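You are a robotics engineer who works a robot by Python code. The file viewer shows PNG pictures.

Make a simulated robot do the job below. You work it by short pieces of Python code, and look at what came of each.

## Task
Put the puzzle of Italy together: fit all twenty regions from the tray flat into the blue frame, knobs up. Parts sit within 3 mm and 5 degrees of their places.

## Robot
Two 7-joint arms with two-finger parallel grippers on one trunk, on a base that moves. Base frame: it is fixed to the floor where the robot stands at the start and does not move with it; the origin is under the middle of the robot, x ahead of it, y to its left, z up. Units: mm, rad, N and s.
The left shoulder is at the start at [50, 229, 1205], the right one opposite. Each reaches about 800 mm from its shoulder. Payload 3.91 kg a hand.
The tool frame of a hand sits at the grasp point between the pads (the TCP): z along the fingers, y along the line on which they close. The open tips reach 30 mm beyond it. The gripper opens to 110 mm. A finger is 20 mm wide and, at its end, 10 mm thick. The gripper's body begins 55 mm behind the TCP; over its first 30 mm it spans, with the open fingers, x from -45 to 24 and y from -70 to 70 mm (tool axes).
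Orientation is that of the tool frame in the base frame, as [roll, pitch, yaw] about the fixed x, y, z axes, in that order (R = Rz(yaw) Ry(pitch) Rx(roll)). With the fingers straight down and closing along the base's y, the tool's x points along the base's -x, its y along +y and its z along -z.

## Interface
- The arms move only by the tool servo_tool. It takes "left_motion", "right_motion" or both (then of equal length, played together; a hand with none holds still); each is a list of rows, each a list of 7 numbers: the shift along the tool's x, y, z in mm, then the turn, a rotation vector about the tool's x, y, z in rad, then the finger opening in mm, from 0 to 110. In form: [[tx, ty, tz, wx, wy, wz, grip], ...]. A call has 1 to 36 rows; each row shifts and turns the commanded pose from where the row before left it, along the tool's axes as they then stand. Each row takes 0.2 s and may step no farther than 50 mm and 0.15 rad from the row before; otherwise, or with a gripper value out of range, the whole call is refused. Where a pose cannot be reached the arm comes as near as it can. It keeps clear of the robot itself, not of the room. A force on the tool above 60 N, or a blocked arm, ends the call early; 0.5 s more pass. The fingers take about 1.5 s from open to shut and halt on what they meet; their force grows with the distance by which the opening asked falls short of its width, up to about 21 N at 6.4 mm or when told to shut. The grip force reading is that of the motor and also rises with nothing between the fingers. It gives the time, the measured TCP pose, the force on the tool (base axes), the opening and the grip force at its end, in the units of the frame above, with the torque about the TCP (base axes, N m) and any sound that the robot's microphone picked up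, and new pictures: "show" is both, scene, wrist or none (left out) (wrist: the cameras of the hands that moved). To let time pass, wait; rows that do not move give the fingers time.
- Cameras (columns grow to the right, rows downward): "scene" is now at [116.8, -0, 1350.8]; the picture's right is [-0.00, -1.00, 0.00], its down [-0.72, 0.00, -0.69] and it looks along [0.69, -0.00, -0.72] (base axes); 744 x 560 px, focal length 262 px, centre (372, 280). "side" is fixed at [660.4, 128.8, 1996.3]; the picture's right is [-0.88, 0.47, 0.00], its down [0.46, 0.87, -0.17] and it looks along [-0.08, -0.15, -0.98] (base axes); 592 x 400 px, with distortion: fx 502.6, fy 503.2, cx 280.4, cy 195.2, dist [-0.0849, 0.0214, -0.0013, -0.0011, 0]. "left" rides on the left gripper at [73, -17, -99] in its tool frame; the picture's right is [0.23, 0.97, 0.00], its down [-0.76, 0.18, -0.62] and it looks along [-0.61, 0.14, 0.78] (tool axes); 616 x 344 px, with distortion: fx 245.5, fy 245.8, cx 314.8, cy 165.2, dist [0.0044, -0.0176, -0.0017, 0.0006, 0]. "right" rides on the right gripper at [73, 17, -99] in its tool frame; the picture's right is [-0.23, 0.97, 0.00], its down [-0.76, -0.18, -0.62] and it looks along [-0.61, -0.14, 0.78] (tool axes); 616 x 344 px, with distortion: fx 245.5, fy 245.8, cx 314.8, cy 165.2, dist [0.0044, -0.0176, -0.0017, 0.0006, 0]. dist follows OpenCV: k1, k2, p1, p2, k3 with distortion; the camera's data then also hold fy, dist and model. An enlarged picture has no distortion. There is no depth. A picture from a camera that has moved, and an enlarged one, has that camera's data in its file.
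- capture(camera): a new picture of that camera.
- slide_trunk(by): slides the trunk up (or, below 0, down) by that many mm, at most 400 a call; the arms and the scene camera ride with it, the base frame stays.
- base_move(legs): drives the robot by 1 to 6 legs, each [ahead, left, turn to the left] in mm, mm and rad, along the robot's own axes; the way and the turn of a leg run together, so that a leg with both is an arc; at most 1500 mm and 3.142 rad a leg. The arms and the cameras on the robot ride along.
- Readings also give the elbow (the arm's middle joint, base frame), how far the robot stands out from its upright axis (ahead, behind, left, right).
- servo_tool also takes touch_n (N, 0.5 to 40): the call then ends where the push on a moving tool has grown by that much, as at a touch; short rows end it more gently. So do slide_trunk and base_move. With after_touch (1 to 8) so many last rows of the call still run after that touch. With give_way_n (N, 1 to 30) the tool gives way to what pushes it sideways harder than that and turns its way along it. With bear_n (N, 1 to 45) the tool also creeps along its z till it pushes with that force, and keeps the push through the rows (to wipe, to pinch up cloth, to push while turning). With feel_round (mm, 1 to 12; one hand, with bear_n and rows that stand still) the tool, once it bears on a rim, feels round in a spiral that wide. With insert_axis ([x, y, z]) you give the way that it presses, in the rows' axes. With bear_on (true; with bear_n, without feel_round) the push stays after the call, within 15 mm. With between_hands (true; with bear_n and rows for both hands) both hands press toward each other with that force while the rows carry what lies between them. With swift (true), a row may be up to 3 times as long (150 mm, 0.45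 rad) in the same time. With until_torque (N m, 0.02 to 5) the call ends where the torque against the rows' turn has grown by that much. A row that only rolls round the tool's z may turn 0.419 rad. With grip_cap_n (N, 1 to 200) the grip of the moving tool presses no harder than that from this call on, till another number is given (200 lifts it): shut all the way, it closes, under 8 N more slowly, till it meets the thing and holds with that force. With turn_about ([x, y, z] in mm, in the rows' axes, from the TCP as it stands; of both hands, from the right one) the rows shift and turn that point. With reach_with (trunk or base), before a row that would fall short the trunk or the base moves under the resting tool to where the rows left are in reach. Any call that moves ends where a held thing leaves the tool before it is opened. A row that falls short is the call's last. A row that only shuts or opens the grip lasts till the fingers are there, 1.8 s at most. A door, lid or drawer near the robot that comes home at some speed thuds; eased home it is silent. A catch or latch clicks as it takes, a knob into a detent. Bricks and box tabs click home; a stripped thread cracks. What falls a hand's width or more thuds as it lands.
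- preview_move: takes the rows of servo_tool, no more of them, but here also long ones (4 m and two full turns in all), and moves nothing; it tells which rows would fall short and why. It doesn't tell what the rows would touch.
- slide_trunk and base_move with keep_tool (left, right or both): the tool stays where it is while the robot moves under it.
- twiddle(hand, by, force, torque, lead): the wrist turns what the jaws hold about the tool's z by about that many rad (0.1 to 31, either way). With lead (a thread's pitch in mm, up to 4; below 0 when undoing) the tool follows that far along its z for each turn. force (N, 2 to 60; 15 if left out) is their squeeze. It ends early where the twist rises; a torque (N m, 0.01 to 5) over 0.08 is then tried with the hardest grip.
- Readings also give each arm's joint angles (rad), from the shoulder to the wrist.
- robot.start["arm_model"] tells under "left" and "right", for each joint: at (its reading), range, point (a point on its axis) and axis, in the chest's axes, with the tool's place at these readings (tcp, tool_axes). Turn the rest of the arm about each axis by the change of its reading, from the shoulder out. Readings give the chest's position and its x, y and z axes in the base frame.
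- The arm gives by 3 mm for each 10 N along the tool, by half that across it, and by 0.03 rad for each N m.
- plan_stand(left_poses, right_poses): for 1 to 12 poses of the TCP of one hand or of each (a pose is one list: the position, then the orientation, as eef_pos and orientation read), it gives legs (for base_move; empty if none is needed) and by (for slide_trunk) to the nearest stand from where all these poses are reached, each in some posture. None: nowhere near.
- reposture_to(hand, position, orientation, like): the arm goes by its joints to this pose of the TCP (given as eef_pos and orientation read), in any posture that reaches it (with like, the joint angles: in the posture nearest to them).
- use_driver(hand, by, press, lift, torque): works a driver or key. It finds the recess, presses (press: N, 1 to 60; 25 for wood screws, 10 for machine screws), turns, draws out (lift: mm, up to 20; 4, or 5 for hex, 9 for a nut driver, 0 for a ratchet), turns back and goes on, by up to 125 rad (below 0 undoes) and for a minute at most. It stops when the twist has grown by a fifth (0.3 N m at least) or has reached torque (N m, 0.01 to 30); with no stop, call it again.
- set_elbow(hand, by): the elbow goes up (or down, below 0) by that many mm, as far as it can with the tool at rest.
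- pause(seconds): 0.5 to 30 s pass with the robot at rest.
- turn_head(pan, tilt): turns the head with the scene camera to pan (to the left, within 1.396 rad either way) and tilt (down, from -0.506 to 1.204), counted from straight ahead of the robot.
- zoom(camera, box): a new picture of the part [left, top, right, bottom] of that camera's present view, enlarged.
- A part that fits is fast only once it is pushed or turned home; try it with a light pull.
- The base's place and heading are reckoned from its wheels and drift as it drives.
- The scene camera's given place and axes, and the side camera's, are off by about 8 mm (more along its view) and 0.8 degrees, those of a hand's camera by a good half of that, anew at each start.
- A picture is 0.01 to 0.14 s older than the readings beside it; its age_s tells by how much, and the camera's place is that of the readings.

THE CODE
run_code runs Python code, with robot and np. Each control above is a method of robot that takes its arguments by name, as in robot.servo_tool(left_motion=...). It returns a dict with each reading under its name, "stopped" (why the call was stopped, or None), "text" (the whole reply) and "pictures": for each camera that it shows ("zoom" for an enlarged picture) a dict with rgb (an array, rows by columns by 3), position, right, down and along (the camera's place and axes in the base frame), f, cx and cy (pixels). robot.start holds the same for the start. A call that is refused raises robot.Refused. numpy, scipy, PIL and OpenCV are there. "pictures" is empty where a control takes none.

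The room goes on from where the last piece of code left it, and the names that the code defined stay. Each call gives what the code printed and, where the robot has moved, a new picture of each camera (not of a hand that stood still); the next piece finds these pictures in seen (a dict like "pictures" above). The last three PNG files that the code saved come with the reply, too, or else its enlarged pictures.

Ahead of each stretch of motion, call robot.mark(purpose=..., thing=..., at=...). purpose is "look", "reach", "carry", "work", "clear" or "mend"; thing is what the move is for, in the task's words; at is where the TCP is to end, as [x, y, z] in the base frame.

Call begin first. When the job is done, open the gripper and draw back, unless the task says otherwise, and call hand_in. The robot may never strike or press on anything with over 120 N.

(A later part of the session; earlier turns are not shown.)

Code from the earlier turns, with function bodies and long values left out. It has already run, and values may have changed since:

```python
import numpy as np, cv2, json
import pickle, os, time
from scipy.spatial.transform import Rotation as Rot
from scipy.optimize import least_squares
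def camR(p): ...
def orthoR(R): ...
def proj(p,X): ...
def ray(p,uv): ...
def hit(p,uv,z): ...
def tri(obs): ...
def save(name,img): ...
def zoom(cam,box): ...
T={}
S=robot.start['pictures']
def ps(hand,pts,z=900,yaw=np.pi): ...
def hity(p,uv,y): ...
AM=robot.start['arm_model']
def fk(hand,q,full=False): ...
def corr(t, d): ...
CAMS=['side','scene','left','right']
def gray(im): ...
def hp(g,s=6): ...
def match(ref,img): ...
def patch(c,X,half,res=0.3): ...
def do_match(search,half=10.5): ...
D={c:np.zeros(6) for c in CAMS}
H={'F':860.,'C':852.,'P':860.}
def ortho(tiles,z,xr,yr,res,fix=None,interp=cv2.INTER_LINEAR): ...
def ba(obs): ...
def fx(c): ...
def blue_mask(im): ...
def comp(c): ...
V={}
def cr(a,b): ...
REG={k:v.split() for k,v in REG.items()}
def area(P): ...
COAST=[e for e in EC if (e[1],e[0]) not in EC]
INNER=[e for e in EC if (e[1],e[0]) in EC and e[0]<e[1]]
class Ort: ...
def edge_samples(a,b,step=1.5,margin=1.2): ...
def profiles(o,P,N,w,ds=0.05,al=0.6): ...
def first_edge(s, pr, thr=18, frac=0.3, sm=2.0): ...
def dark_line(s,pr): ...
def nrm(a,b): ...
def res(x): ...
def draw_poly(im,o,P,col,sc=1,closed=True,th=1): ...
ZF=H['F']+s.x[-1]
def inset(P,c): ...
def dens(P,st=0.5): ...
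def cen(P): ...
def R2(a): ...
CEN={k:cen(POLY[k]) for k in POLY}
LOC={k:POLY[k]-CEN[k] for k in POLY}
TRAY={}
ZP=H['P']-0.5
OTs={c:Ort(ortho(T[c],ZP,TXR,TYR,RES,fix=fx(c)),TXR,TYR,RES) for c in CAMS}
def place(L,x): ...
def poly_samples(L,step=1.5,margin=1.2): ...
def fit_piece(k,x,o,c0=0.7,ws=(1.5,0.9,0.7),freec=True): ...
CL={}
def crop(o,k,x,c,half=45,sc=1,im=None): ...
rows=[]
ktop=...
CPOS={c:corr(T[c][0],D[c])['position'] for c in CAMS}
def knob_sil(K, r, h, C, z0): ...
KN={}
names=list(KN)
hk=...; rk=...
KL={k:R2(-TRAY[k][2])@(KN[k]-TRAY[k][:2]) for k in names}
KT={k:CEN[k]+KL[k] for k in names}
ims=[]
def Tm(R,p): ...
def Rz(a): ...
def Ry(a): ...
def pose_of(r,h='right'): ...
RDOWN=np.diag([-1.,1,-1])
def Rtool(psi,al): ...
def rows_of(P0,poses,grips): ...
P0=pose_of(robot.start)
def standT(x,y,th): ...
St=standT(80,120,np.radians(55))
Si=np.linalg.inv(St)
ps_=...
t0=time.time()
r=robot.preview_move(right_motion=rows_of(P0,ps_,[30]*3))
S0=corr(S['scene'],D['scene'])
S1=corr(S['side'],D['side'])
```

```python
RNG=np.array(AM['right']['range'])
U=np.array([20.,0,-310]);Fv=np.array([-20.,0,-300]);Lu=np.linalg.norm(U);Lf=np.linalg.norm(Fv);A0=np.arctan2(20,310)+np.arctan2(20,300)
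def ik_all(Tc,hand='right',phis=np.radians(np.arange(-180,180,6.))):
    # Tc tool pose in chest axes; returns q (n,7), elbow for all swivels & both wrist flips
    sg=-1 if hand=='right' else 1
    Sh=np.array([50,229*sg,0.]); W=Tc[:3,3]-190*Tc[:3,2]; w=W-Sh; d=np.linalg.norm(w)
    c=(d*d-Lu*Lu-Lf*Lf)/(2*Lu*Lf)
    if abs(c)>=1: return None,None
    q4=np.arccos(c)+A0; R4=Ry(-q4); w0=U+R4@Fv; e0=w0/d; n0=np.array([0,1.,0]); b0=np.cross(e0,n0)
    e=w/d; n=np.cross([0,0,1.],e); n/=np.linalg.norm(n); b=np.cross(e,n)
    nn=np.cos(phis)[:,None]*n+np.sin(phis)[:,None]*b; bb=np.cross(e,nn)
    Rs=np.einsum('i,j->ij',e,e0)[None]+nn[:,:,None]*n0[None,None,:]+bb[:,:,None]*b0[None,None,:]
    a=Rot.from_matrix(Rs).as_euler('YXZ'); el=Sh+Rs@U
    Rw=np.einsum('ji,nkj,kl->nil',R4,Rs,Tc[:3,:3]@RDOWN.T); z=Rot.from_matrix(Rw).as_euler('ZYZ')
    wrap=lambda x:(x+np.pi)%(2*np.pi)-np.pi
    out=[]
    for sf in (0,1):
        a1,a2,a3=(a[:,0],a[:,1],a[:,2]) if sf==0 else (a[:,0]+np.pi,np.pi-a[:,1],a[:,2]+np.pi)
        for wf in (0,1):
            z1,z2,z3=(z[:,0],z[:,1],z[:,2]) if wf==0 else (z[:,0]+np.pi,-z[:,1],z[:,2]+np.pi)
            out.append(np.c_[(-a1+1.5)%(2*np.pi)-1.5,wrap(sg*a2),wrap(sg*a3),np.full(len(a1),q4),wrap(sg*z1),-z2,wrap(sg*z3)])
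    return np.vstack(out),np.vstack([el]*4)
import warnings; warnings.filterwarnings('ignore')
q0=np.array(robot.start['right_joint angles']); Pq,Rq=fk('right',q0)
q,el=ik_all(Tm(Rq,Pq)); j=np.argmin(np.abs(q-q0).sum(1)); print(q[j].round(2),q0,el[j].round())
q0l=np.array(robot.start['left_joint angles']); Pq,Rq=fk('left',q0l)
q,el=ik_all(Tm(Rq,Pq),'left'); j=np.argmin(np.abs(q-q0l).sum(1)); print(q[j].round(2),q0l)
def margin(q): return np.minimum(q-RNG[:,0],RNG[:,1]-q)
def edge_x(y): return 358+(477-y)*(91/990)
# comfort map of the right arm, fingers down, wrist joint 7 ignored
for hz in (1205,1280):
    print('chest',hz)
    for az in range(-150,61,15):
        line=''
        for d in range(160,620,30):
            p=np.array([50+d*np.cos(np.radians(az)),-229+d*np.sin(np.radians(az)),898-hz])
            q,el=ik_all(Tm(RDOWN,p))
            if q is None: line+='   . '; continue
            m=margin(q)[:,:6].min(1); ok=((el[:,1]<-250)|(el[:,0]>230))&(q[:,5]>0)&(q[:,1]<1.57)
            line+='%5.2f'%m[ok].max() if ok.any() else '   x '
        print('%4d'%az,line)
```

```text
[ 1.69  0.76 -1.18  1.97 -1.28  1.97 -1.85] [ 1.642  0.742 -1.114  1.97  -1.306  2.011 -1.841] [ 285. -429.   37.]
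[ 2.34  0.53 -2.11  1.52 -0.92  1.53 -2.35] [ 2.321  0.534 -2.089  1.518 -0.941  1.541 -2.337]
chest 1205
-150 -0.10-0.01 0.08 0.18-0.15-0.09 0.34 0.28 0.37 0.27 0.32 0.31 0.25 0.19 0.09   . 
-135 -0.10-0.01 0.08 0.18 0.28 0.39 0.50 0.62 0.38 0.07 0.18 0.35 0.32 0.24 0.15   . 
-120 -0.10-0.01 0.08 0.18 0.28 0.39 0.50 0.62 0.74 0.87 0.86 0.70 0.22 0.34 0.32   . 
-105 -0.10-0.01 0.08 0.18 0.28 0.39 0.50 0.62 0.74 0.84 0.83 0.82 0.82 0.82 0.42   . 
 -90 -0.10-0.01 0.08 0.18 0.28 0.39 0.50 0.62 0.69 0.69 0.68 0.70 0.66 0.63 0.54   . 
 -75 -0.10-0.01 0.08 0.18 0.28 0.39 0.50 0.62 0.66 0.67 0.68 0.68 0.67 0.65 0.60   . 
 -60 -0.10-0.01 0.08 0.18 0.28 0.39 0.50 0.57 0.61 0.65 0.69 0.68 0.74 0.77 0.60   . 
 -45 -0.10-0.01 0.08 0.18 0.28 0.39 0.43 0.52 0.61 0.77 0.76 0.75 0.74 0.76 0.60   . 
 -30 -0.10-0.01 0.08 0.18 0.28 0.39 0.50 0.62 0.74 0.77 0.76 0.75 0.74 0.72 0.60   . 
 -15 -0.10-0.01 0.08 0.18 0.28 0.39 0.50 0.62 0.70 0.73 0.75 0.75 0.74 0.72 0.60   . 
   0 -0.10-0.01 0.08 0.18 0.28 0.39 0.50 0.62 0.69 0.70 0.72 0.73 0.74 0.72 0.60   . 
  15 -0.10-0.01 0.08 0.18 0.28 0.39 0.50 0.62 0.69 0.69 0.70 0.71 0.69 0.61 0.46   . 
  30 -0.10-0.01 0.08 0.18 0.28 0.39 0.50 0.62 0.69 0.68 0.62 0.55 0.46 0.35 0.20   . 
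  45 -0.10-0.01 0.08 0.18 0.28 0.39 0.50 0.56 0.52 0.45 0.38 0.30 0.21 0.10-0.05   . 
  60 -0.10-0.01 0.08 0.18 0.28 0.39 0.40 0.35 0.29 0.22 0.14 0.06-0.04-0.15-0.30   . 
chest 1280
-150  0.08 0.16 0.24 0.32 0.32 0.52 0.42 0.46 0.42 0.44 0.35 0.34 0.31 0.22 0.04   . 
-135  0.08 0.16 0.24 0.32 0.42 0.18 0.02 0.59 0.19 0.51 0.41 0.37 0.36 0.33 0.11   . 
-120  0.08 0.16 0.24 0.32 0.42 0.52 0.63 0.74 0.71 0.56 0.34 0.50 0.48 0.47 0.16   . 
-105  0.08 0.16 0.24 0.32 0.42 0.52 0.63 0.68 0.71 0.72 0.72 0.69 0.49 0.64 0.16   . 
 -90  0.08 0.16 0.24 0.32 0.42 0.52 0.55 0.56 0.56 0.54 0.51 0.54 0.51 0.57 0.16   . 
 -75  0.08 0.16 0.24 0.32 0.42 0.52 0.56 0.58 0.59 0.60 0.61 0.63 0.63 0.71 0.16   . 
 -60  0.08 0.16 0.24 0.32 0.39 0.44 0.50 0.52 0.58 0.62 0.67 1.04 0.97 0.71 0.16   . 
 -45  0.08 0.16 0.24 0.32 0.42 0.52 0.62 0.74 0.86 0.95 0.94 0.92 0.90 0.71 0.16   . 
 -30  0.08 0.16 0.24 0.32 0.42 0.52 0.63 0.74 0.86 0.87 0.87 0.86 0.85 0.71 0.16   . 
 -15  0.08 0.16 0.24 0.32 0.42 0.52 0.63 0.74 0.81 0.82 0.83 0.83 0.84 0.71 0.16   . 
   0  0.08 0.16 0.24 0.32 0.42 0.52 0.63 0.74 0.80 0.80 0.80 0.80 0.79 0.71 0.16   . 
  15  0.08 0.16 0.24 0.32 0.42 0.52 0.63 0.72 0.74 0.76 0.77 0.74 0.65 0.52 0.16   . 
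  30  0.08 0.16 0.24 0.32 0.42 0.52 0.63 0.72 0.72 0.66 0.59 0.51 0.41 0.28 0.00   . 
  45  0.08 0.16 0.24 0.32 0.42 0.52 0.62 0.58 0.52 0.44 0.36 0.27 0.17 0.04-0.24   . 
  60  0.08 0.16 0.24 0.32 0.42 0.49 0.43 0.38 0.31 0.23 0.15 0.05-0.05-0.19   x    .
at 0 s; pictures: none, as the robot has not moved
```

```python
ZT=ZF   # top of a seated piece (floor + 8)
def grasp_T(K,ztop,psi,al,gap=2.5,kx=0.):
    # tool pose gripping a knob at K: lowest finger corner 'gap' over the piece top
    R=Rtool(psi,al); ztip=ztop+gap+9*abs(np.sin(al))
    zc=(ztip+ztop+15)/2        # middle of the held length
    s=(zc-ztip)/np.cos(al)
    P=np.array([K[0],K[1],zc])-(30-s)*R[:,2]-kx*R[:,0]
    return Tm(R,P)
def wrist_ok(Tw,stand,hz=1205):
    W=Tw[:3,3]-190*Tw[:3,2]; x,y,th=stand; Sh=np.r_[np.array([x,y])+R2(th)@[50,-229],hz]; w=W-Sh
    az=np.degrees(np.arctan2(w[1],w[0])-th); return np.linalg.norm(w),az,np.linalg.norm(w[:2])
PSI=np.radians(np.arange(-180,180,10)); ALS=np.radians([0,10,15,20,25,30])
GT={}
for k in names:
    for al in ALS:
        for psi in PSI:
            A=grasp_T(KN[k],ZP,psi,al); B=grasp_T(KT[k],ZT,psi-TRAY[k][2],al)
            GT[k,al,psi]=(A[:3,3]-190*A[:3,2],B[:3,3]-190*B[:3,2])
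GW={k:np.array([[GT[k,al,psi] for psi in PSI] for al in ALS]) for k in names}
def need(stand,hz=1205,dmax=597,dmin=270):
    x,y,th=stand; Sh=np.r_[np.array([x,y])+R2(th)@[50,-229],hz]; out={}
    for k in names:
        w=GW[k]-Sh; d=np.linalg.norm(w,axis=-1); az=np.degrees(np.arctan2(w[...,1],w[...,0])-th)
        ok=((d<dmax)&(d>dmin)&(az>-115)&(az<30)).all(-1); n=ok.sum(1)
        out[k]=int(round(np.degrees(ALS[np.argmax(n>=3)]))) if (n>=3).any() else 99
    return out
for dist in (310,280):
  print('dist',dist)
  for th in (35,45,55,65,75):
    for y in (30,70,110,150,190):
        st=(edge_x(y)-dist,y,np.radians(th)); n=need(st); sh=np.array(st[:2])+R2(st[2])@[50,-229]
        if sum(v==99 for v in n.values())<=3: print(th,y,sh.round(),{k:v for k,v in n.items() if v})
```

```text
dist 310
35 110 [254. -49.] {'Emilia': 10, 'Piemonte': 99, 'Trentino': 30, 'Liguria': 20, 'Aosta': 99, 'Veneto': 15, 'Friuli': 15, 'Lombardia': 25, 'Lazio': 10}
35 150 [250.  -9.] {'Emilia': 10, 'Piemonte': 99, 'Trentino': 99, 'Liguria': 10, 'Aosta': 99, 'Veneto': 15, 'Friuli': 15, 'Lombardia': 20}
35 190 [247.  31.] {'Emilia': 15, 'Piemonte': 99, 'Trentino': 99, 'Liguria': 10, 'Aosta': 99, 'Veneto': 20, 'Friuli': 10, 'Lombardia': 15}
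45 30 [286. -97.] {'Emilia': 10, 'Piemonte': 99, 'Trentino': 25, 'Liguria': 20, 'Aosta': 99, 'Veneto': 15, 'Friuli': 15, 'Lombardia': 25, 'Lazio': 15}
45 70 [283. -57.] {'Piemonte': 99, 'Trentino': 20, 'Liguria': 15, 'Aosta': 99, 'Veneto': 10, 'Friuli': 10, 'Lombardia': 20, 'Lazio': 15}
45 110 [279. -17.] {'Emilia': 10, 'Piemonte': 99, 'Trentino': 25, 'Liguria': 10, 'Aosta': 99, 'Veneto': 10, 'Friuli': 10, 'Lombardia': 15, 'Lazio': 10}
45 150 [275.  23.] {'Emilia': 10, 'Piemonte': 99, 'Trentino': 99, 'Aosta': 99, 'Veneto': 15, 'Friuli': 10, 'Lombardia': 10, 'Sicilia': 10}
45 190 [272.  63.] {'Emilia': 10, 'Piemonte': 99, 'Trentino': 99, 'Aosta': 99, 'Veneto': 25, 'Calabria': 10, 'Lombardia': 10, 'Sicilia': 10}
55 30 [305. -60.] {'Piemonte': 99, 'Trentino': 15, 'Liguria': 10, 'Aosta': 99, 'Veneto': 10, 'Friuli': 10, 'Lombardia': 15, 'Lazio': 20}
55 70 [302. -20.] {'Piemonte': 99, 'Trentino': 20, 'Liguria': 10, 'Aosta': 99, 'Lombardia': 10, 'Umbria': 10, 'Lazio': 15}
55 110 [298.  20.] {'Piemonte': 99, 'Trentino': 30, 'Aosta': 99, 'Veneto': 10, 'Lombardia': 10, 'Sicilia': 10, 'Umbria': 10, 'Lazio': 10}
55 150 [294.  60.] {'Emilia': 10, 'Piemonte': 99, 'Trentino': 99, 'Aosta': 99, 'Veneto': 15, 'Calabria': 10, 'Sicilia': 15, 'Toscana': 10, 'Umbria': 15}
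55 190 [291. 100.] {'Emilia': 10, 'Piemonte': 99, 'Trentino': 99, 'Aosta': 99, 'Veneto': 25, 'Calabria': 10, 'Sicilia': 20, 'Toscana': 10, 'Umbria': 20}
65 30 [318. -21.] {'Piemonte': 25, 'Trentino': 15, 'Aosta': 99, 'Lombardia': 10, 'Sicilia': 10, 'Molise': 10, 'Basilicata': 10, 'Toscana': 20, 'Umbria': 30, 'Lazio': 20}
65 70 [314.  19.] {'Piemonte': 15, 'Trentino': 25, 'Aosta': 99, 'Veneto': 10, 'Calabria': 10, 'Sicilia': 10, 'Molise': 10, 'Basilicata': 15, 'Toscana': 25, 'Umbria': 99, 'Lazio': 10}
65 110 [310.  59.] {'Piemonte': 15, 'Trentino': 30, 'Aosta': 99, 'Veneto': 15, 'Calabria': 15, 'Sicilia': 20, 'Molise': 15, 'Basilicata': 20, 'Toscana': 30, 'Umbria': 99, 'Lazio': 10}
dist 280
35 30 [ 291. -129.] {'Emilia': 10, 'Piemonte': 99, 'Trentino': 30, 'Liguria': 30, 'Aosta': 99, 'Veneto': 20, 'Friuli': 20, 'Lombardia': 99, 'Lazio': 20}
35 70 [288. -89.] {'Emilia': 10, 'Piemonte': 99, 'Trentino': 25, 'Liguria': 20, 'Aosta': 99, 'Veneto': 10, 'Friuli': 15, 'Lombardia': 25, 'Lazio': 15}
35 110 [284. -49.] {'Piemonte': 99, 'Trentino': 20, 'Liguria': 10, 'Aosta': 99, 'Veneto': 10, 'Friuli': 10, 'Lombardia': 20, 'Lazio': 15}
35 150 [280.  -9.] {'Emilia': 10, 'Piemonte': 99, 'Trentino': 25, 'Liguria': 10, 'Aosta': 99, 'Veneto': 10, 'Friuli': 10, 'Lombardia': 10, 'Lazio': 10}
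35 190 [277.  31.] {'Emilia': 10, 'Piemonte': 99, 'Trentino': 99, 'Aosta': 99, 'Veneto': 15, 'Lombardia': 10, 'Sicilia': 10}
45 30 [316. -97.] {'Piemonte': 99, 'Trentino': 20, 'Liguria': 15, 'Aosta': 99, 'Veneto': 10, 'Friuli': 10, 'Lombardia': 20, 'Lazio': 25}
45 70 [313. -57.] {'Piemonte': 99, 'Trentino': 15, 'Liguria': 10, 'Aosta': 99, 'Friuli': 10, 'Lombardia': 15, 'Lazio': 20}
45 110 [309. -17.] {'Piemonte': 99, 'Trentino': 20, 'Aosta': 99, 'Lombardia': 10, 'Sicilia': 10, 'Lazio': 15}
45 150 [305.  23.] {'Piemonte': 99, 'Trentino': 25, 'Aosta': 99, 'Veneto': 10, 'Calabria': 10, 'Sicilia': 10, 'Lazio': 10}
45 190 [302.  63.] {'Emilia': 10, 'Piemonte': 99, 'Trentino': 99, 'Aosta': 99, 'Veneto': 15, 'Calabria': 10, 'Sicilia': 15}
55 30 [335. -60.] {'Piemonte': 15, 'Trentino': 10, 'Liguria': 10, 'Aosta': 25, 'Lombardia': 10, 'Umbria': 10, 'Lazio': 25}
55 70 [332. -20.] {'Piemonte': 10, 'Trentino': 10, 'Aosta': 15, 'Calabria': 10, 'Sicilia': 10, 'Toscana': 10, 'Umbria': 15, 'Lazio': 20}
55 110 [328.  20.] {'Piemonte': 10, 'Trentino': 20, 'Aosta': 10, 'Calabria': 10, 'Sicilia': 15, 'Toscana': 10, 'Umbria': 20, 'Lazio': 15}
55 150 [324.  60.] {'Piemonte': 10, 'Trentino': 30, 'Veneto': 10, 'Calabria': 10, 'Sicilia': 20, 'Basilicata': 10, 'Toscana': 10, 'Umbria': 25, 'Lazio': 10}
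55 190 [321. 100.] {'Emilia': 10, 'Piemonte': 15, 'Trentino': 99, 'Aosta': 99, 'Veneto': 20, 'Calabria': 15, 'Sicilia': 25, 'Basilicata': 10, 'Toscana': 15, 'Umbria': 25}
65 30 [348. -21.] {'Piemonte': 10, 'Trentino': 10, 'Aosta': 10, 'Calabria': 10, 'Campania': 10, 'Sicilia': 10, 'Molise': 10, 'Basilicata': 15, 'Toscana': 25, 'Umbria': 99, 'Lazio': 25}
65 70 [344.  19.] {'Trentino': 15, 'Aosta': 10, 'Calabria': 15, 'Sicilia': 15, 'Molise': 15, 'Basilicata': 20, 'Toscana': 30, 'Umbria': 99, 'Lazio': 15}
65 110 [340.  59.] {'Piemonte': 10, 'Trentino': 25, 'Veneto': 10, 'Abruzzo': 10, 'Calabria': 20, 'Sicilia': 25, 'Molise': 25, 'Basilicata': 25, 'Toscana': 99, 'Umbria': 99, 'Lazio': 10}
at 0 s; pictures: none, as the robot has not moved
```

```python
FA=zoom('right',[170,110,273,167.5]); FB=zoom('right',[380,70,483,127.5])
FC=zoom('scene',[440,170,600,290]); FD=zoom('side',[315,35,414,102])
PR=pose_of(robot.start)
def mark_pts(p,X,col=(255,0,0),sc=1):
    im=cv2.resize(p['rgb'],None,fx=sc,fy=sc,interpolation=cv2.INTER_CUBIC)
    im=(255*(im/255.)**0.6).astype(np.uint8)
    for u,v in proj(p,X): cv2.circle(im,(int(round(u*sc-0.5)),int(round(v*sc-0.5))),2,col,-1)
    return im
tips=np.array([[x,sg*y,z] for sg in(1,-1) for x in(-10,10) for y in (55,65) for z in (30,)]+[[x,sg*55,z] for sg in (1,-1) for x in (-10,10) for z in (20,10,0)],float)
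Xw=tips@PR[:3,:3].T+PR[:3,3]
save('t1.png',np.vstack([mark_pts(corr(FA,D['right']),Xw,sc=2),mark_pts(corr(FB,D['right']),Xw,sc=2)]))
save('t2.png',mark_pts(corr(FC,D['scene']),Xw,sc=2)); save('t3.png',mark_pts(corr(FD,D['side']),Xw,sc=2))
```

```text
at 0 s; pictures: t1.png, t2.png, t3.png
```

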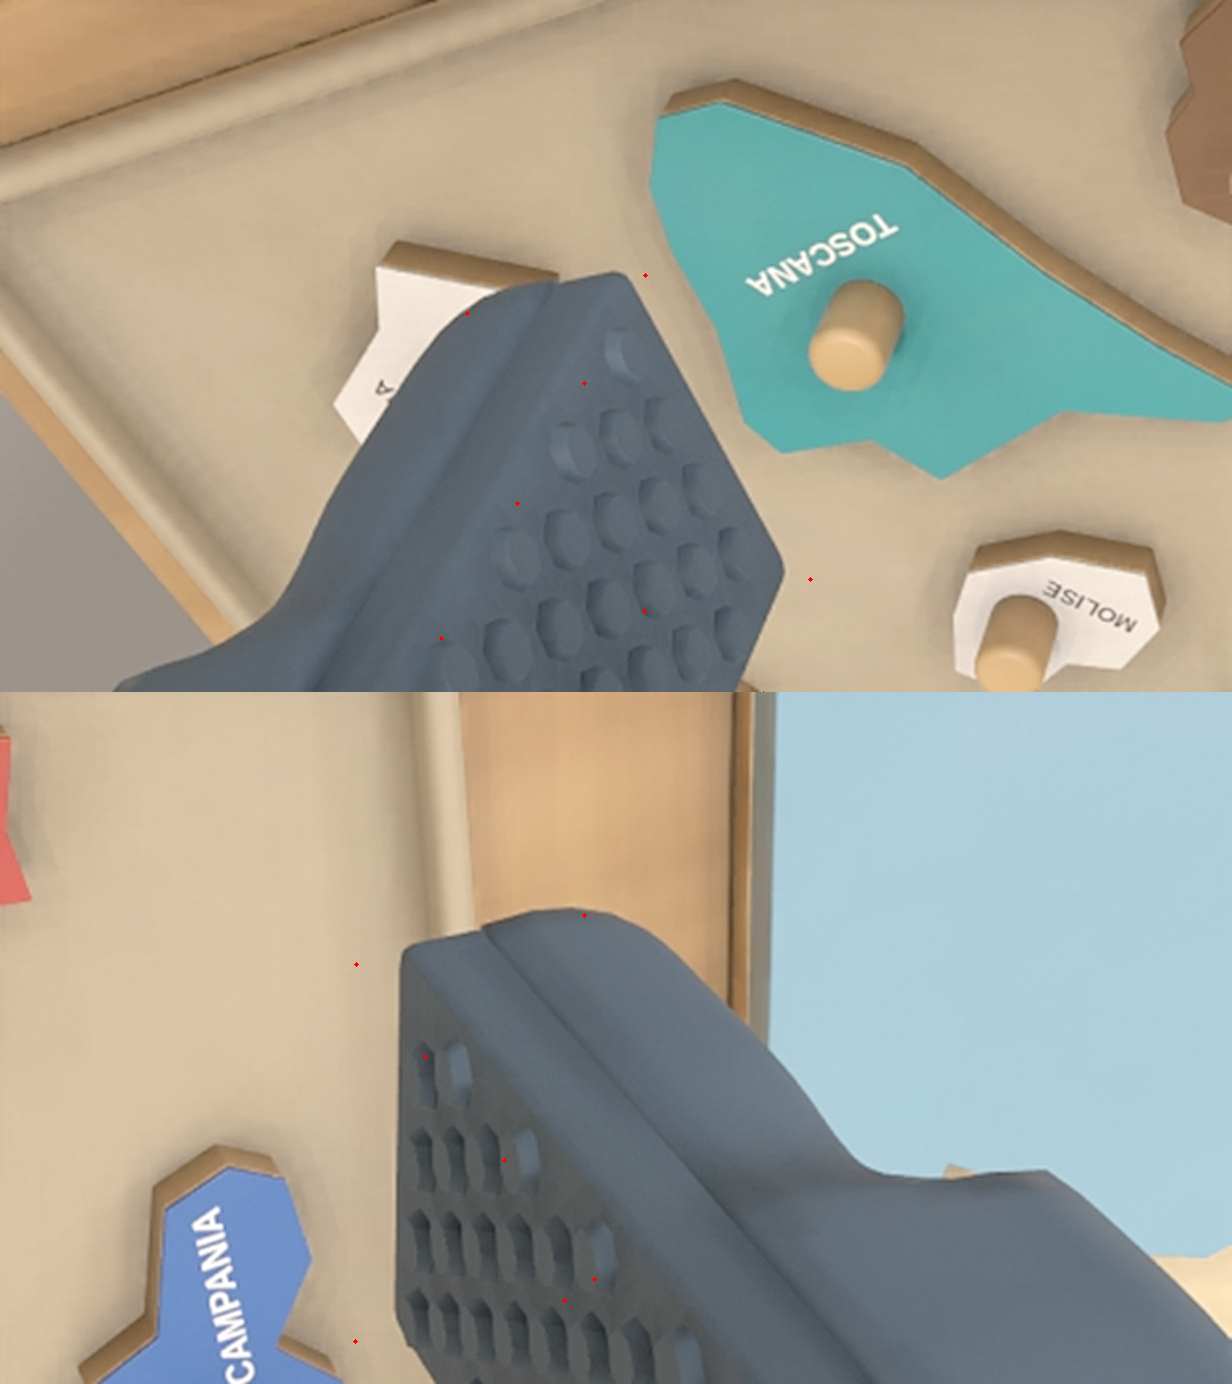

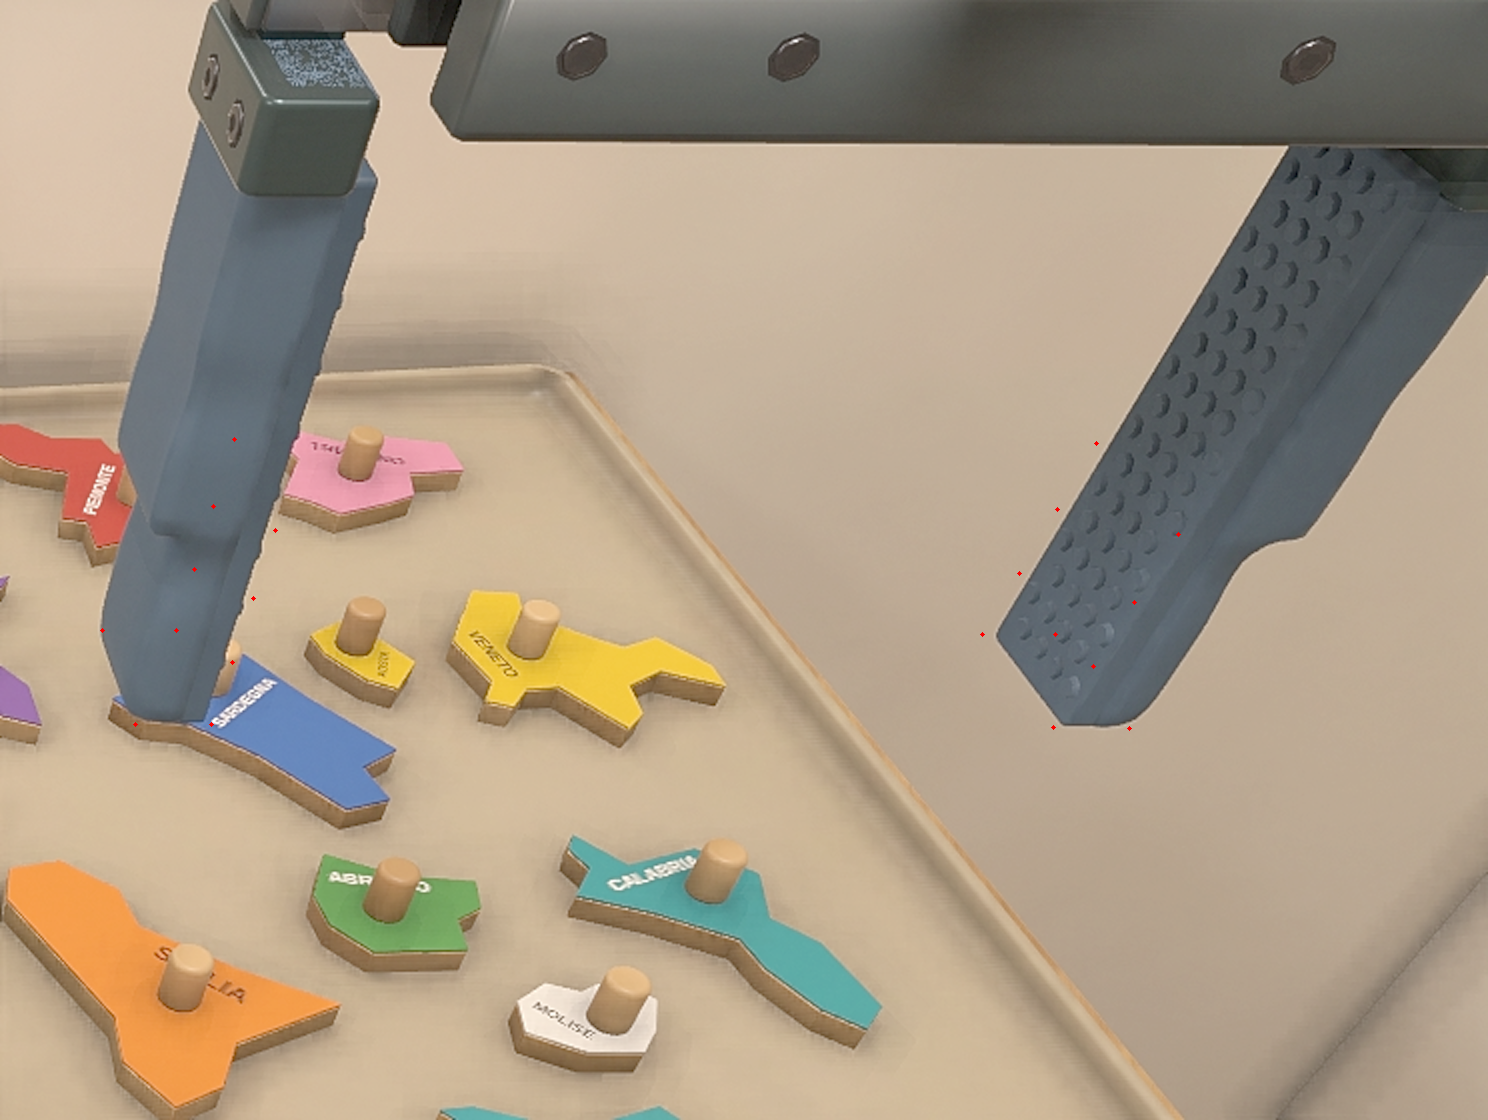

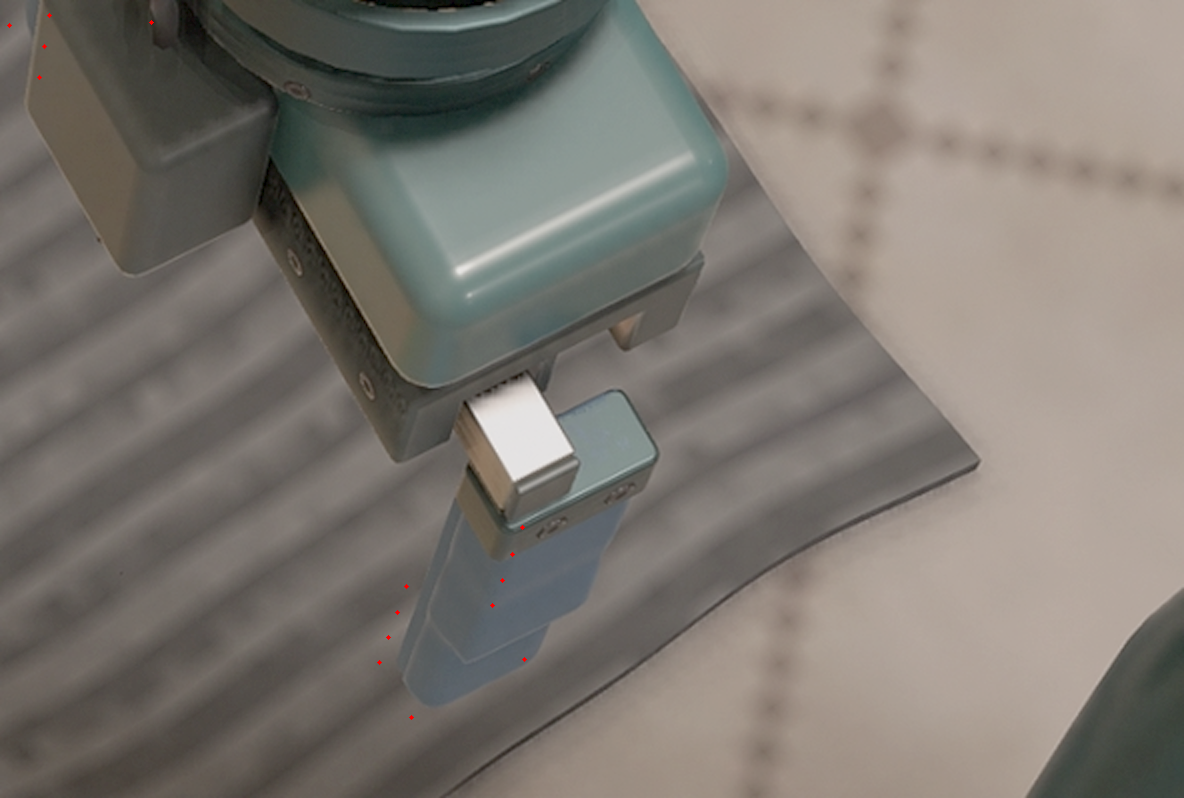

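```python
fa,fb,fc=corr(FA,D['right']),corr(FB,D['right']),corr(FC,D['scene'])
PRi=np.linalg.inv(PR)
for p,uv,uv2 in ((fa,(620,270),(1063,726)),(fa,(786,571),(995,636)),(fb,(402,948-692),(205,721))):
    X,e=tri([(p,np.array(uv)/2),(fc,np.array(uv2)/2)]); print((PRi@np.r_[X,1])[:3].round(2),np.round(e,2))
cr_=corr(T['right'][0],D['right']); print('cam in tool',(PRi@np.r_[cr_['position'],1]).round(2))
# camera mount from the four tip corners alone (finger 20 wide, tips at z=30, opening free)
def camT(p): return Tm(orthoR(camR(p)).T,p['position'])
X0=PRi@camT(T['right'][0]); print(X0.round(4))
def dT(d): return Tm(Rot.from_rotvec(d[3:6]).as_matrix(),d[:3])
def pj(Tc,K,P):
    c=(np.asarray(P)-Tc[:3,3])@Tc[:3,:3]; return c[...,:2]/c[...,2:3]*K[0]+np.array(K[1:3])
tipobs=[(FA,(620,270),(1,-1)),(FA,(786,571),(-1,-1)),(FB,(402,948-692),(1,1)),(FB,(395,1315-692),(-1,1))]
def f(x):
    Tc=X0@dT(x); r=[(pj(Tc,(p['f'],p['cx'],p['cy']),[sx*x[7],sy*x[6],30])-np.array(uv)/2)/2 for p,uv,(sx,sy) in tipobs]
    return np.r_[np.concatenate(r),x[:3]/3,x[3:6]/0.005,(x[6]-55)/1,(x[7]-10)/0.5]
r=least_squares(f,np.r_[np.zeros(6),55,10]); print(r.x.round(4),r.fun.round(2)); print((X0@dT(r.x))[:3,3])
```

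```text
[ 11.03 -55.35  28.92] [0.15 0.15]
[ -8.69 -55.7   29.29] [0.03 0.03]
[11.06 56.55 28.54] [0.03 0.03]
cam in tool [ 73.03  17.49 -98.85   1.  ]
[[ -0.228   -0.7619  -0.6063  72.6899]
 [  0.9737  -0.1772  -0.1436  17.2004]
 [  0.002   -0.623    0.7822 -98.7727]
 [  0.       0.       0.       1.    ]]
[-0.7166  0.3879  2.0168 -0.0005  0.0001  0.0024 55.8157  9.6368] [ 0.4   0.24 -0.37 -0.42 -0.2  -0.49  0.15  0.69 -0.24  0.13  0.67 -0.1   0.02  0.48  0.82 -0.73]
[ 71.33508054  16.14441488 -97.43827639]
at 0 s; pictures: none, as the robot has not moved
```

```python
XC=X0@dT(r.x[:6])      # tool -> hand camera
INS=0.72; ZC=H['C']; TH=8.0
SHAPE={k:inset(LOC[k],INS) for k in names}
SAMP={k:poly_samples(SHAPE[k],1.5,1.0) for k in names}
def T2(x,z): return Tm(Rz(x[2]),[x[0],x[1],z])
POSE={k:T2(TRAY[k],ZP) for k in names}; WHERE={k:'tray' for k in names}
NOM={k:T2([*CEN[k],0],ZF) for k in names}
def tf(M,P):
    P=np.asarray(P,float)
    if P.shape[-1]==2: P=np.concatenate([P,np.zeros(P.shape[:-1]+(1,))],-1)
    return P@M[:3,:3].T+M[:3,3]
def rv(M,N): return np.concatenate([N,np.zeros(N.shape[:-1]+(1,))],-1)@M[:3,:3].T
def _st(edges,z,off):
    P=[];N=[]
    for a,b in edges:
        t=edge_samples(V[a],V[b],1.5,1.2); n=nrm(V[a],V[b]); P.append(V[a]+t[:,None]*(V[b]-V[a])+off*n); N.append(np.tile(-n,(len(t),1)))
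    P=np.vstack(P);N=np.vstack(N); return np.c_[P,np.full(len(P),z)],np.c_[N,np.zeros(len(N))]
RIMS=_st(COAST,ZF,0.05); LINES=_st(INNER,ZC,0)
class View:
    def __init__(s,tiles):
        f=float(np.median([t['f'] for t in tiles])); s.given=camT(tiles[0])
        xs=[];ys=[]
        for t in tiles:
            h,w=t['rgb'].shape[:2]; xs+=[-t['cx']/t['f']*f,(w-t['cx'])/t['f']*f]; ys+=[-t['cy']/t['f']*f,(h-t['cy'])/t['f']*f]
        cx,cy=-min(xs),-min(ys); W,Hh=int(max(xs)+cx),int(max(ys)+cy); s.K=(f,cx,cy)
        out=np.zeros((Hh,W,3),np.float32); wt=np.zeros((Hh,W),np.float32)
        for t in tiles:
            k=f/t['f']; h,w=t['rgb'].shape[:2]
            A=np.array([[k,0,(0.5-t['cx'])*k+cx-0.5],[0,k,(0.5-t['cy'])*k+cy-0.5]])
            yy,xx=np.mgrid[:h,:w]; ww=np.clip(np.minimum(np.minimum(xx,w-1-xx),np.minimum(yy,h-1-yy))-0.5,0.0,8).astype(np.float32)
            w2=cv2.warpAffine(ww,A,(W,Hh)); out+=cv2.warpAffine(t['rgb'].astype(np.float32),A,(W,Hh),borderMode=cv2.BORDER_REPLICATE)*w2[...,None]; wt+=w2
        s.im=out/np.maximum(wt,1e-6)[...,None]; s.valid=wt>0
    def uv(s,Tc,P): return pj(Tc,s.K,P)-0.5
    def at(s,Tc,P):
        uv=s.uv(Tc,P).astype(np.float32); sh=uv.shape[:-1]; uv=uv.reshape(sh[0],-1,2)
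        return cv2.remap(s.im,uv[...,0],uv[...,1],cv2.INTER_LINEAR).reshape(sh+(3,))
def box_pts(x,y,z): return np.array([[a,b,c] for a in x for b in y for c in z],float)
def hand_parts(op):
    h=op/2; out=[box_pts((-45,24.5),(-72,72),(-54,-80))]
    for sg in (1,-1):
        out+=[box_pts((-10.5,10.5),(sg*(h-0.3),sg*(h+12.5)),(30.3,-50)),box_pts((-10.5,10.5),(sg*h,sg*(h+18)),(8,-50)),box_pts((-13,13),(sg*h,sg*(h+22)),(-38,-56))]
    return out
KC=np.c_[np.cos(np.arange(16)*np.pi/8),np.sin(np.arange(16)*np.pi/8)]
def idmap(v,Tc,poses,tool=None,op=20,held=None):
    ids=np.zeros(v.im.shape[:2],np.uint8); ids[:]=1
    def fill(P,val,hull=False):
        c=(P-Tc[:3,3])@Tc[:3,2]
        if c.min()<3:
            if not hull: return
            # clip a convex part at the near plane
            Q=[p for p,d in zip(P,c) if d>=3]+[p+(q-p)*(d-3.01)/(d-e) for p,d in zip(P,c) if d>3.01 for q,e in zip(P,c) if e<3]
            if len(Q)<3: return
            P=np.array(Q)
        uv=np.round(np.clip(v.uv(Tc,P),-1e5,1e5)*8).astype(np.int32)
        if hull: uv=cv2.convexHull(uv)
        cv2.fillPoly(ids,[uv],int(val),cv2.LINE_8,3)
    for k in names: fill(tf(NOM[k],LOC[k]),2)
    def piece(k,M,walls):
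        if walls:
            top=tf(M,SHAPE[k]); bot=top-TH*M[:3,2]
            for i in range(len(top)): fill(np.array([top[i-1],top[i],bot[i],bot[i-1]]),walls)
        fill(tf(M,SHAPE[k]),10+names.index(k))
    def knob(k,M):
        b=tf(M,KL[k]+6.4*KC); fill(np.vstack([b,b+16.2*M[:3,2]]),200,True)
    rest=[k for k in poses if k!=held]
    for k in rest: piece(k,poses[k],0)
    for k in rest: knob(k,poses[k])
    if held: piece(held,poses[held],199); knob(held,poses[held])
    if tool is not None:
        for B in hand_parts(op): fill(tf(tool,B),201,True)
    ids[~cv2.erode(v.valid.astype(np.uint8),np.ones((5,5),np.uint8),borderValue=0).astype(bool)]=202
    return ids
def id_at(v,ids,Tc,P):
    uv=np.round(v.uv(Tc,P)).astype(int); ok=(uv[...,0]>=0)&(uv[...,0]<ids.shape[1])&(uv[...,1]>=0)&(uv[...,1]<ids.shape[0])&((P-Tc[:3,3])@Tc[:3,2]>20)
    out=np.full(ok.shape,202); out[ok]=ids[uv[ok][:,1],uv[ok][:,0]]; return out
def meas(v,ids,Tc,P,N,up,w,kind,own,held=False):
    # returns indices and picture points of the edges found
    pin=id_at(v,ids,Tc,P-N*min(w,1.0)); pin2=id_at(v,ids,Tc,P-N*w); pout=id_at(v,ids,Tc,P+N*w); p0=id_at(v,ids,Tc,P+N*0.1)
    lim=200 if held else 199
    ok=(pin==own)&(pin2==own)&(pout<lim)&(p0<lim)
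    if kind=='line': ok&=(pout==2)
    i=np.where(ok)[0]
    if len(i)==0: return i,np.zeros((0,2))
    ds=max(0.04,w/30); s=np.arange(-w,w+1e-9,ds); Tn=np.cross(up,N[i]); a=np.linspace(-0.5,0.5,5)
    pr=v.at(Tc,P[i][:,None,None]+s[None,:,None,None]*N[i][:,None,None]+a[None,None,:,None]*Tn[:,None,None]).mean(2)
    if kind=='line': d=dark_line(s,pr)
    else:
        d=first_edge(s,pr,thr=14)
        if kind=='rim': d[~(pr[:,0,2]>pr[:,0,0]+8)]=np.nan
    m=np.isfinite(d); i=i[m]
    return i,v.uv(Tc,P[i]+d[m,None]*N[i])
def backres(v,Tc,uv,P,N,up):
    d=np.c_[(uv+0.5-np.array(v.K[1:]))/v.K[0],np.ones(len(uv))]@Tc[:3,:3].T
    t=((P-Tc[:3,3])@up)/(d@up); return ((Tc[:3,3]+d*t[:,None]-P)*N).sum(1)
UP=np.array([0,0,1.])
def loc_cam(v,Tc,poses,op=20,held=None,heldT=None,hand=True,ws=(2.5,1.2,0.7),marks=None,sig=(3,0.01),frame=True,rmax=330):
    T0=Tc.copy(); poses=dict(poses)
    for w in ws:
        if held: poses[held]=Tc@heldT
        ids=idmap(v,Tc,poses,Tc@np.linalg.inv(XC) if hand else None,op,held); Ps=[];Ns=[];Us=[];G=[]
        sets=[(RIMS[0],RIMS[1],'rim',1,'rim'),(LINES[0],LINES[1],'line',2,'line')] if frame else []
        for k in (marks if marks is not None else poses):
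            if k!=held: sets.append((tf(poses[k],SAMP[k][0]),rv(poses[k],SAMP[k][1]),'piece',10+names.index(k),k))
        for P,N,kd,own,nm in sets:
            i,uv=meas(v,ids,Tc,P,N,UP,max(w,1.2) if kd=='line' else w,kd,own)
            Ps.append(P[i]);Ns.append(N[i]);Us.append(uv);G+=[nm]*len(i)
        P,N,Uv,G=np.vstack(Ps),np.vstack(Ns),np.vstack(Us),np.array(G)
        dist=np.linalg.norm(P-Tc[:3,3],axis=1); sg=0.1*np.maximum(1,dist/v.K[0]/0.25)*np.maximum(1,dist/rmax)**2*max(1,w/1.2)
        f=lambda x:np.r_[backres(v,T0@dT(x),Uv,P,N,UP)/sg,x[:3]/sig[0],x[3:]/sig[1]]
        d=np.linalg.inv(T0)@Tc; x0=np.r_[d[:3,3],Rot.from_matrix(d[:3,:3]).as_rotvec()]
        r=least_squares(f,x0,loss='cauchy',x_scale=[1,1,1,.005,.005,.005]); Tc=T0@dT(r.x)
    e=r.fun[:-6]*sg
    return Tc,dict(n=len(e),mad=float(np.median(np.abs(e))) if len(e) else 9,inl=float((np.abs(r.fun[:-6])<2.5).mean()) if len(e) else 0,cov=np.linalg.inv(r.jac.T@r.jac)*4,G=G,e=e,uv=Uv,ids=ids)
def loc_piece(v,Tc,k,poses,tool=None,op=20,held=None,sig=(2,2,1e-3,1e-5,1e-5,0.05),ws=(1.5,0.9,0.6),M0=None):
    poses=dict(poses); M0=poses[k].copy() if M0 is None else M0; M=poses[k].copy(); sig=np.array(sig); A=Tm(np.eye(3),[*KL[k],0]); Ai=np.linalg.inv(A); x=np.zeros(7)
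    for w in ws:
        poses[k]=M; ids=idmap(v,Tc,poses,tool,op,held)
        i,uv=meas(v,ids,Tc,tf(M,SAMP[k][0]),rv(M,SAMP[k][1]),M[:3,2],w,'piece',10+names.index(k),held==k)
        if len(i)<5: return M,dict(n=len(i),mad=9,inl=0,sd=np.full(6,9.),uv=uv,ids=ids,d=np.zeros(7))
        sg=0.1*max(1,np.linalg.norm(M[:3,3]-Tc[:3,3])/v.K[0]/0.25)*max(1,w/1.0)
        def f(y):
            Mm=M0@A@dT(y[:6]*sig)@Ai
            return np.r_[(backres(v,Tc,uv,tf(Mm,SAMP[k][0][i]),rv(Mm,SAMP[k][1][i]),Mm[:3,2])+y[6]*sg)/sg,y[:6]*2,y[6]*2]
        r=least_squares(f,x,loss=lambda z:rho(z,len(i))); x=r.x; M=M0@A@dT(x[:6]*sig)@Ai
    e=r.fun[:-7]*sg; sd=np.sqrt(np.diag(np.linalg.inv(r.jac.T@r.jac))*4)[:6]*sig
    return M,dict(n=len(i),mad=float(np.median(np.abs(e))),inl=float((np.abs(e)<2.5*sg).mean()),sd=sd,uv=uv,ids=ids,d=np.r_[x[:6]*sig,x[6]*sg],e=e,E=SAMP[k][2][i])
def rho(z,n):
    o=np.empty((3,len(z))); t=1+z[:n]; o[0,:n]=np.log1p(z[:n]); o[1,:n]=1/t; o[2,:n]=0; o[0,n:]=z[n:]; o[1,n:]=1; o[2,n:]=0; return o
def overlay(v,Tc,poses,name,pts=None,nominal=(),crop=None,ids=None,sc=1):
    im=np.clip(v.im,0,255).astype(np.uint8).copy()
    if ids is not None:
        e=cv2.Canny(((ids>=200)*255).astype(np.uint8),50,100)>0; im[e]=(255,0,255)
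    def pl(P,col):
        if ((P-Tc[:3,3])@Tc[:3,2]).min()>10: cv2.polylines(im,[np.round(v.uv(Tc,P)*16).astype(np.int32)],True,col,1,cv2.LINE_AA,4)
    for k in nominal: pl(tf(NOM[k],LOC[k]),(255,0,0))
    for k,M in poses.items(): pl(tf(M,SHAPE[k]),(0,255,255))
    if pts is not None:
        for u,w in pts: cv2.circle(im,(int(round(u)),int(round(w))),1,(255,255,0),-1)
    if crop is not None: im=im[max(crop[1],0):crop[3],max(crop[0],0):crop[2]]
    if max(im.shape)*sc>1900: sc=1900/max(im.shape)
    if sc!=1: im=cv2.resize(im,None,fx=sc,fy=sc,interpolation=cv2.INTER_AREA if sc<1 else cv2.INTER_CUBIC)
    if name: save(name,im)
    return im
def handview(z=3):
    w,h=616/z,344/z
    return View([zoom('right',[x,y,x+w,y+h]) for y in np.linspace(0,225-h,2 if z<=3 else 3) for x in np.linspace(30,586-w,z)])
def d6(A,B):
    d=np.linalg.inv(A)@B; return np.r_[d[:3,3],Rot.from_matrix(d[:3,:3]).as_rotvec()]
t0=time.time(); v0=handview(); print(time.time()-t0,v0.im.shape)
Tc,inf=loc_cam(v0,camT(cr_),POSE,110); print(time.time()-t0,inf['n'],inf['mad'],inf['inl'],d6(camT(cr_),Tc).round(4),np.sqrt(np.diag(inf['cov'])).round(4))
overlay(v0,Tc,POSE,'t1.png',inf['uv'],ids=inf['ids'])
LOG=[dict(stand=0,read=PR,given=v0.given,Tc=Tc,cov=inf['cov'])]
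```

```text
5.525035381317139 (690, 1693, 3)
6.31725811958313 2476 0.13988815332809063 1.0 [ 0.  0.  0. -0.  0.  0.] [0.3378 0.399  0.1638 0.0008 0.0006 0.0003]
at 0 s; pictures: t1.png
```

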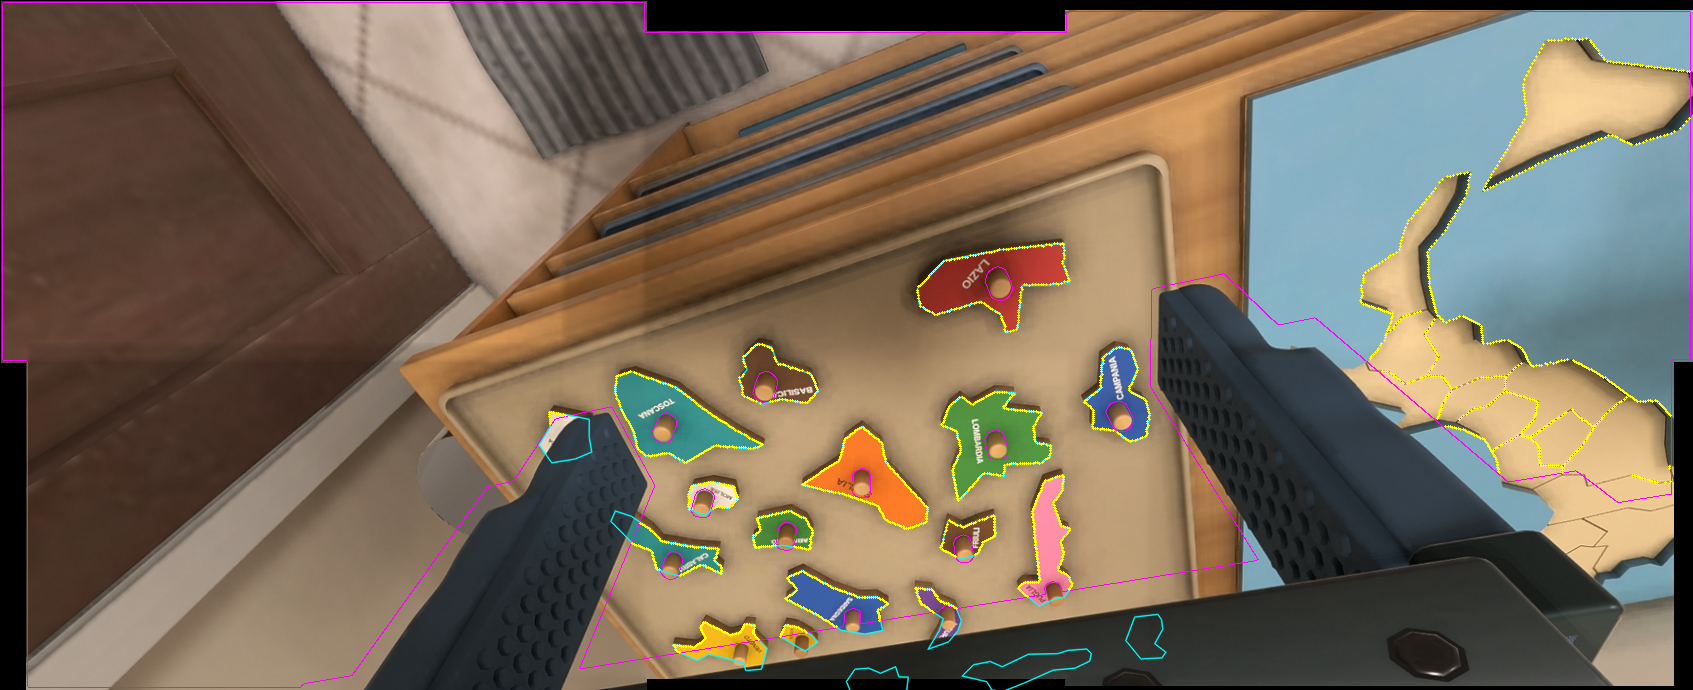

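```python
class Sol: pass
def gn(f,x0,nprior,step,iters=12):
    x=np.array(x0,float); step=np.asarray(step,float)*np.ones(len(x))
    for it in range(iters):
        r=f(x); J=np.stack([(f(x+np.eye(len(x))[j]*step[j])-r)/step[j] for j in range(len(x))],1)
        sc=max(1.0,3.0-it*0.7); w=1/(1+(r/sc)**2)
        if nprior: w[-nprior:]=1
        Hs=J.T@(J*w[:,None]); dx=-np.linalg.solve(Hs,J.T@(w*r)); x=x+dx
        if it>3 and np.abs(dx/step).max()<0.05: break
    o=Sol(); o.x=x; o.fun=f(x); o.cov=np.linalg.inv(Hs); return o
def hand_parts(op):
    h=op/2; out=[box_pts((-45,21.5),(-72,72),(-54,-80))]
    for sg in (1,-1):
        out+=[box_pts((-10.3,10.3),(sg*(h+0.3),sg*(h+12)),(30.3,-50)),box_pts((-10.3,10.3),(sg*(h+1),sg*(h+17)),(8,-50)),box_pts((-12,12),(sg*(h+1),sg*(h+20)),(-40,-56))]
    return out
def loc_cam(v,Tc,poses,op=20,held=None,heldT=None,hand=True,ws=(2.5,1.2,0.7),marks=None,sig=(3,0.01),frame=True,rmax=330):
    T0=Tc.copy(); poses=dict(poses)
    for w in ws:
        if held: poses[held]=Tc@heldT
        ids=idmap(v,Tc,poses,Tc@np.linalg.inv(XC) if hand else None,op,held); Ps=[];Ns=[];Us=[];G=[]
        sets=[(RIMS[0],RIMS[1],'rim',1,'rim'),(LINES[0],LINES[1],'line',2,'line')] if frame else []
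        for k in (marks if marks is not None else poses):
            if k!=held: sets.append((tf(poses[k],SAMP[k][0]),rv(poses[k],SAMP[k][1]),'piece',10+names.index(k),k))
        for P,N,kd,own,nm in sets:
            i,uv=meas(v,ids,Tc,P,N,UP,max(w,1.2) if kd=='line' else w,kd,own)
            Ps.append(P[i]);Ns.append(N[i]);Us.append(uv);G+=[nm]*len(i)
        P,N,Uv,G=np.vstack(Ps),np.vstack(Ns),np.vstack(Us),np.array(G)
        dist=np.linalg.norm(P-Tc[:3,3],axis=1); sg=0.1*np.maximum(1,dist/v.K[0]/0.25)*np.maximum(1,dist/rmax)**2*max(1,w/1.2)
        f=lambda x:np.r_[backres(v,T0@dT(x),Uv,P,N,UP)/sg,2*x[:3]/sig[0],2*x[3:]/sig[1]]
        r=gn(f,d6(T0,Tc),6,[.01,.01,.01,1e-4,1e-4,1e-4]); Tc=T0@dT(r.x)
    e=r.fun[:-6]*sg
    return Tc,dict(n=len(e),mad=float(np.median(np.abs(e))) if len(e) else 9,inl=float((np.abs(r.fun[:-6])<2.5).mean()) if len(e) else 0,cov=r.cov*4,G=G,e=e,uv=Uv,ids=ids)
def loc_piece(v,Tc,k,poses,tool=None,op=20,held=None,sig=(2,2,1e-3,1e-5,1e-5,0.05),ws=(1.5,0.9,0.6),M0=None):
    poses=dict(poses); M0=poses[k].copy() if M0 is None else M0; M=poses[k].copy(); sig=np.array(sig); A=Tm(np.eye(3),[*KL[k],0]); Ai=np.linalg.inv(A); x=np.zeros(7)
    for w in ws:
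        poses[k]=M; ids=idmap(v,Tc,poses,tool,op,held)
        i,uv=meas(v,ids,Tc,tf(M,SAMP[k][0]),rv(M,SAMP[k][1]),M[:3,2],w,'piece',10+names.index(k),held==k)
        if len(i)<5: return M,dict(n=len(i),mad=9,inl=0,sd=np.full(6,9.),uv=uv,ids=ids,d=np.zeros(7))
        sg=0.1*max(1,np.linalg.norm(M[:3,3]-Tc[:3,3])/v.K[0]/0.25)*max(1,w/1.0)
        def f(y):
            Mm=M0@A@dT(y[:6]*sig)@Ai
            return np.r_[(backres(v,Tc,uv,tf(Mm,SAMP[k][0][i]),rv(Mm,SAMP[k][1][i]),Mm[:3,2])+y[6]*sg)/sg,y[:6]*2,y[6]*2]
        r=gn(f,x,7,0.003); x=r.x; M=M0@A@dT(x[:6]*sig)@Ai
    e=r.fun[:-7]*sg; sd=np.sqrt(np.diag(r.cov)*4)[:6]*sig
    return M,dict(n=len(i),mad=float(np.median(np.abs(e))),inl=float((np.abs(e)<2.5*sg).mean()),sd=sd,uv=uv,ids=ids,d=np.r_[x[:6]*sig,x[6]*sg],e=e,E=SAMP[k][2][i])
Tc,inf=loc_cam(v0,camT(cr_),POSE,110); print(inf['n'],inf['mad'],inf['inl'],d6(camT(cr_),Tc).round(4),np.sqrt(np.diag(inf['cov'])).round(4))
LOG=[dict(stand=0,read=PR,given=v0.given,Tc=Tc,cov=inf['cov'])]
v6=View(T['right']); Tc6,inf=loc_cam(v6,camT(cr_),POSE,110); print(inf['n'],inf['mad'],inf['inl'],d6(camT(cr_),Tc6).round(4))
for k in names:
    M,i2=loc_piece(v6,Tc6,k,POSE,PR,110)
    if i2['n']>20: print(k,i2['n'],round(i2['mad'],3),i2['d'][[0,1,5,6]].round(3))
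# preview the first piece as if from the planned stand
STA=(82,86,np.radians(45))
```

```text
2688 0.15120424652123055 1.0 [ 0.2019 -0.7367 -0.1108 -0.0015 -0.0003  0.0003] [0.3089 0.3453 0.1413 0.0007 0.0006 0.0003]
2931 0.09450028139548146 1.0 [ 0.0102 -0.3198 -0.0049 -0.0004 -0.0001  0.0002]
Puglia 198 0.034 [ 0.063  0.062 -0.002 -0.101]
Liguria 84 0.055 [-0.184  0.058  0.006 -0.032]
Sardegna 155 0.04 [ 0.133 -0.015 -0.     0.012]
Aosta 49 0.043 [-0.018  0.067  0.004 -0.087]
Veneto 143 0.046 [ 0.057 -0.046  0.002 -0.133]
Friuli 81 0.074 [-0.114 -0.096  0.001  0.064]
Abruzzo 85 0.082 [ 0.237  0.273 -0.003 -0.056]
Calabria 109 0.072 [-0.073  0.085  0.001 -0.002]
Campania 117 0.057 [-0.011 -0.011  0.001 -0.1  ]
Lombardia 193 0.097 [-0.095  0.04  -0.001 -0.127]
Sicilia 178 0.046 [-0.11   0.036 -0.     0.026]
Molise 55 0.037 [-0.152 -0.026 -0.002 -0.201]
Basilicata 92 0.045 [-0.066 -0.21   0.008  0.047]
Toscana 165 0.04 [-0.054 -0.048  0.    -0.076]
Umbria 36 0.024 [ 0.188 -0.316 -0.002 -0.053]
Lazio 158 0.052 [ 0.213 -0.009  0.001 -0.096]
at 0 s; pictures: none, as the robot has not moved
```

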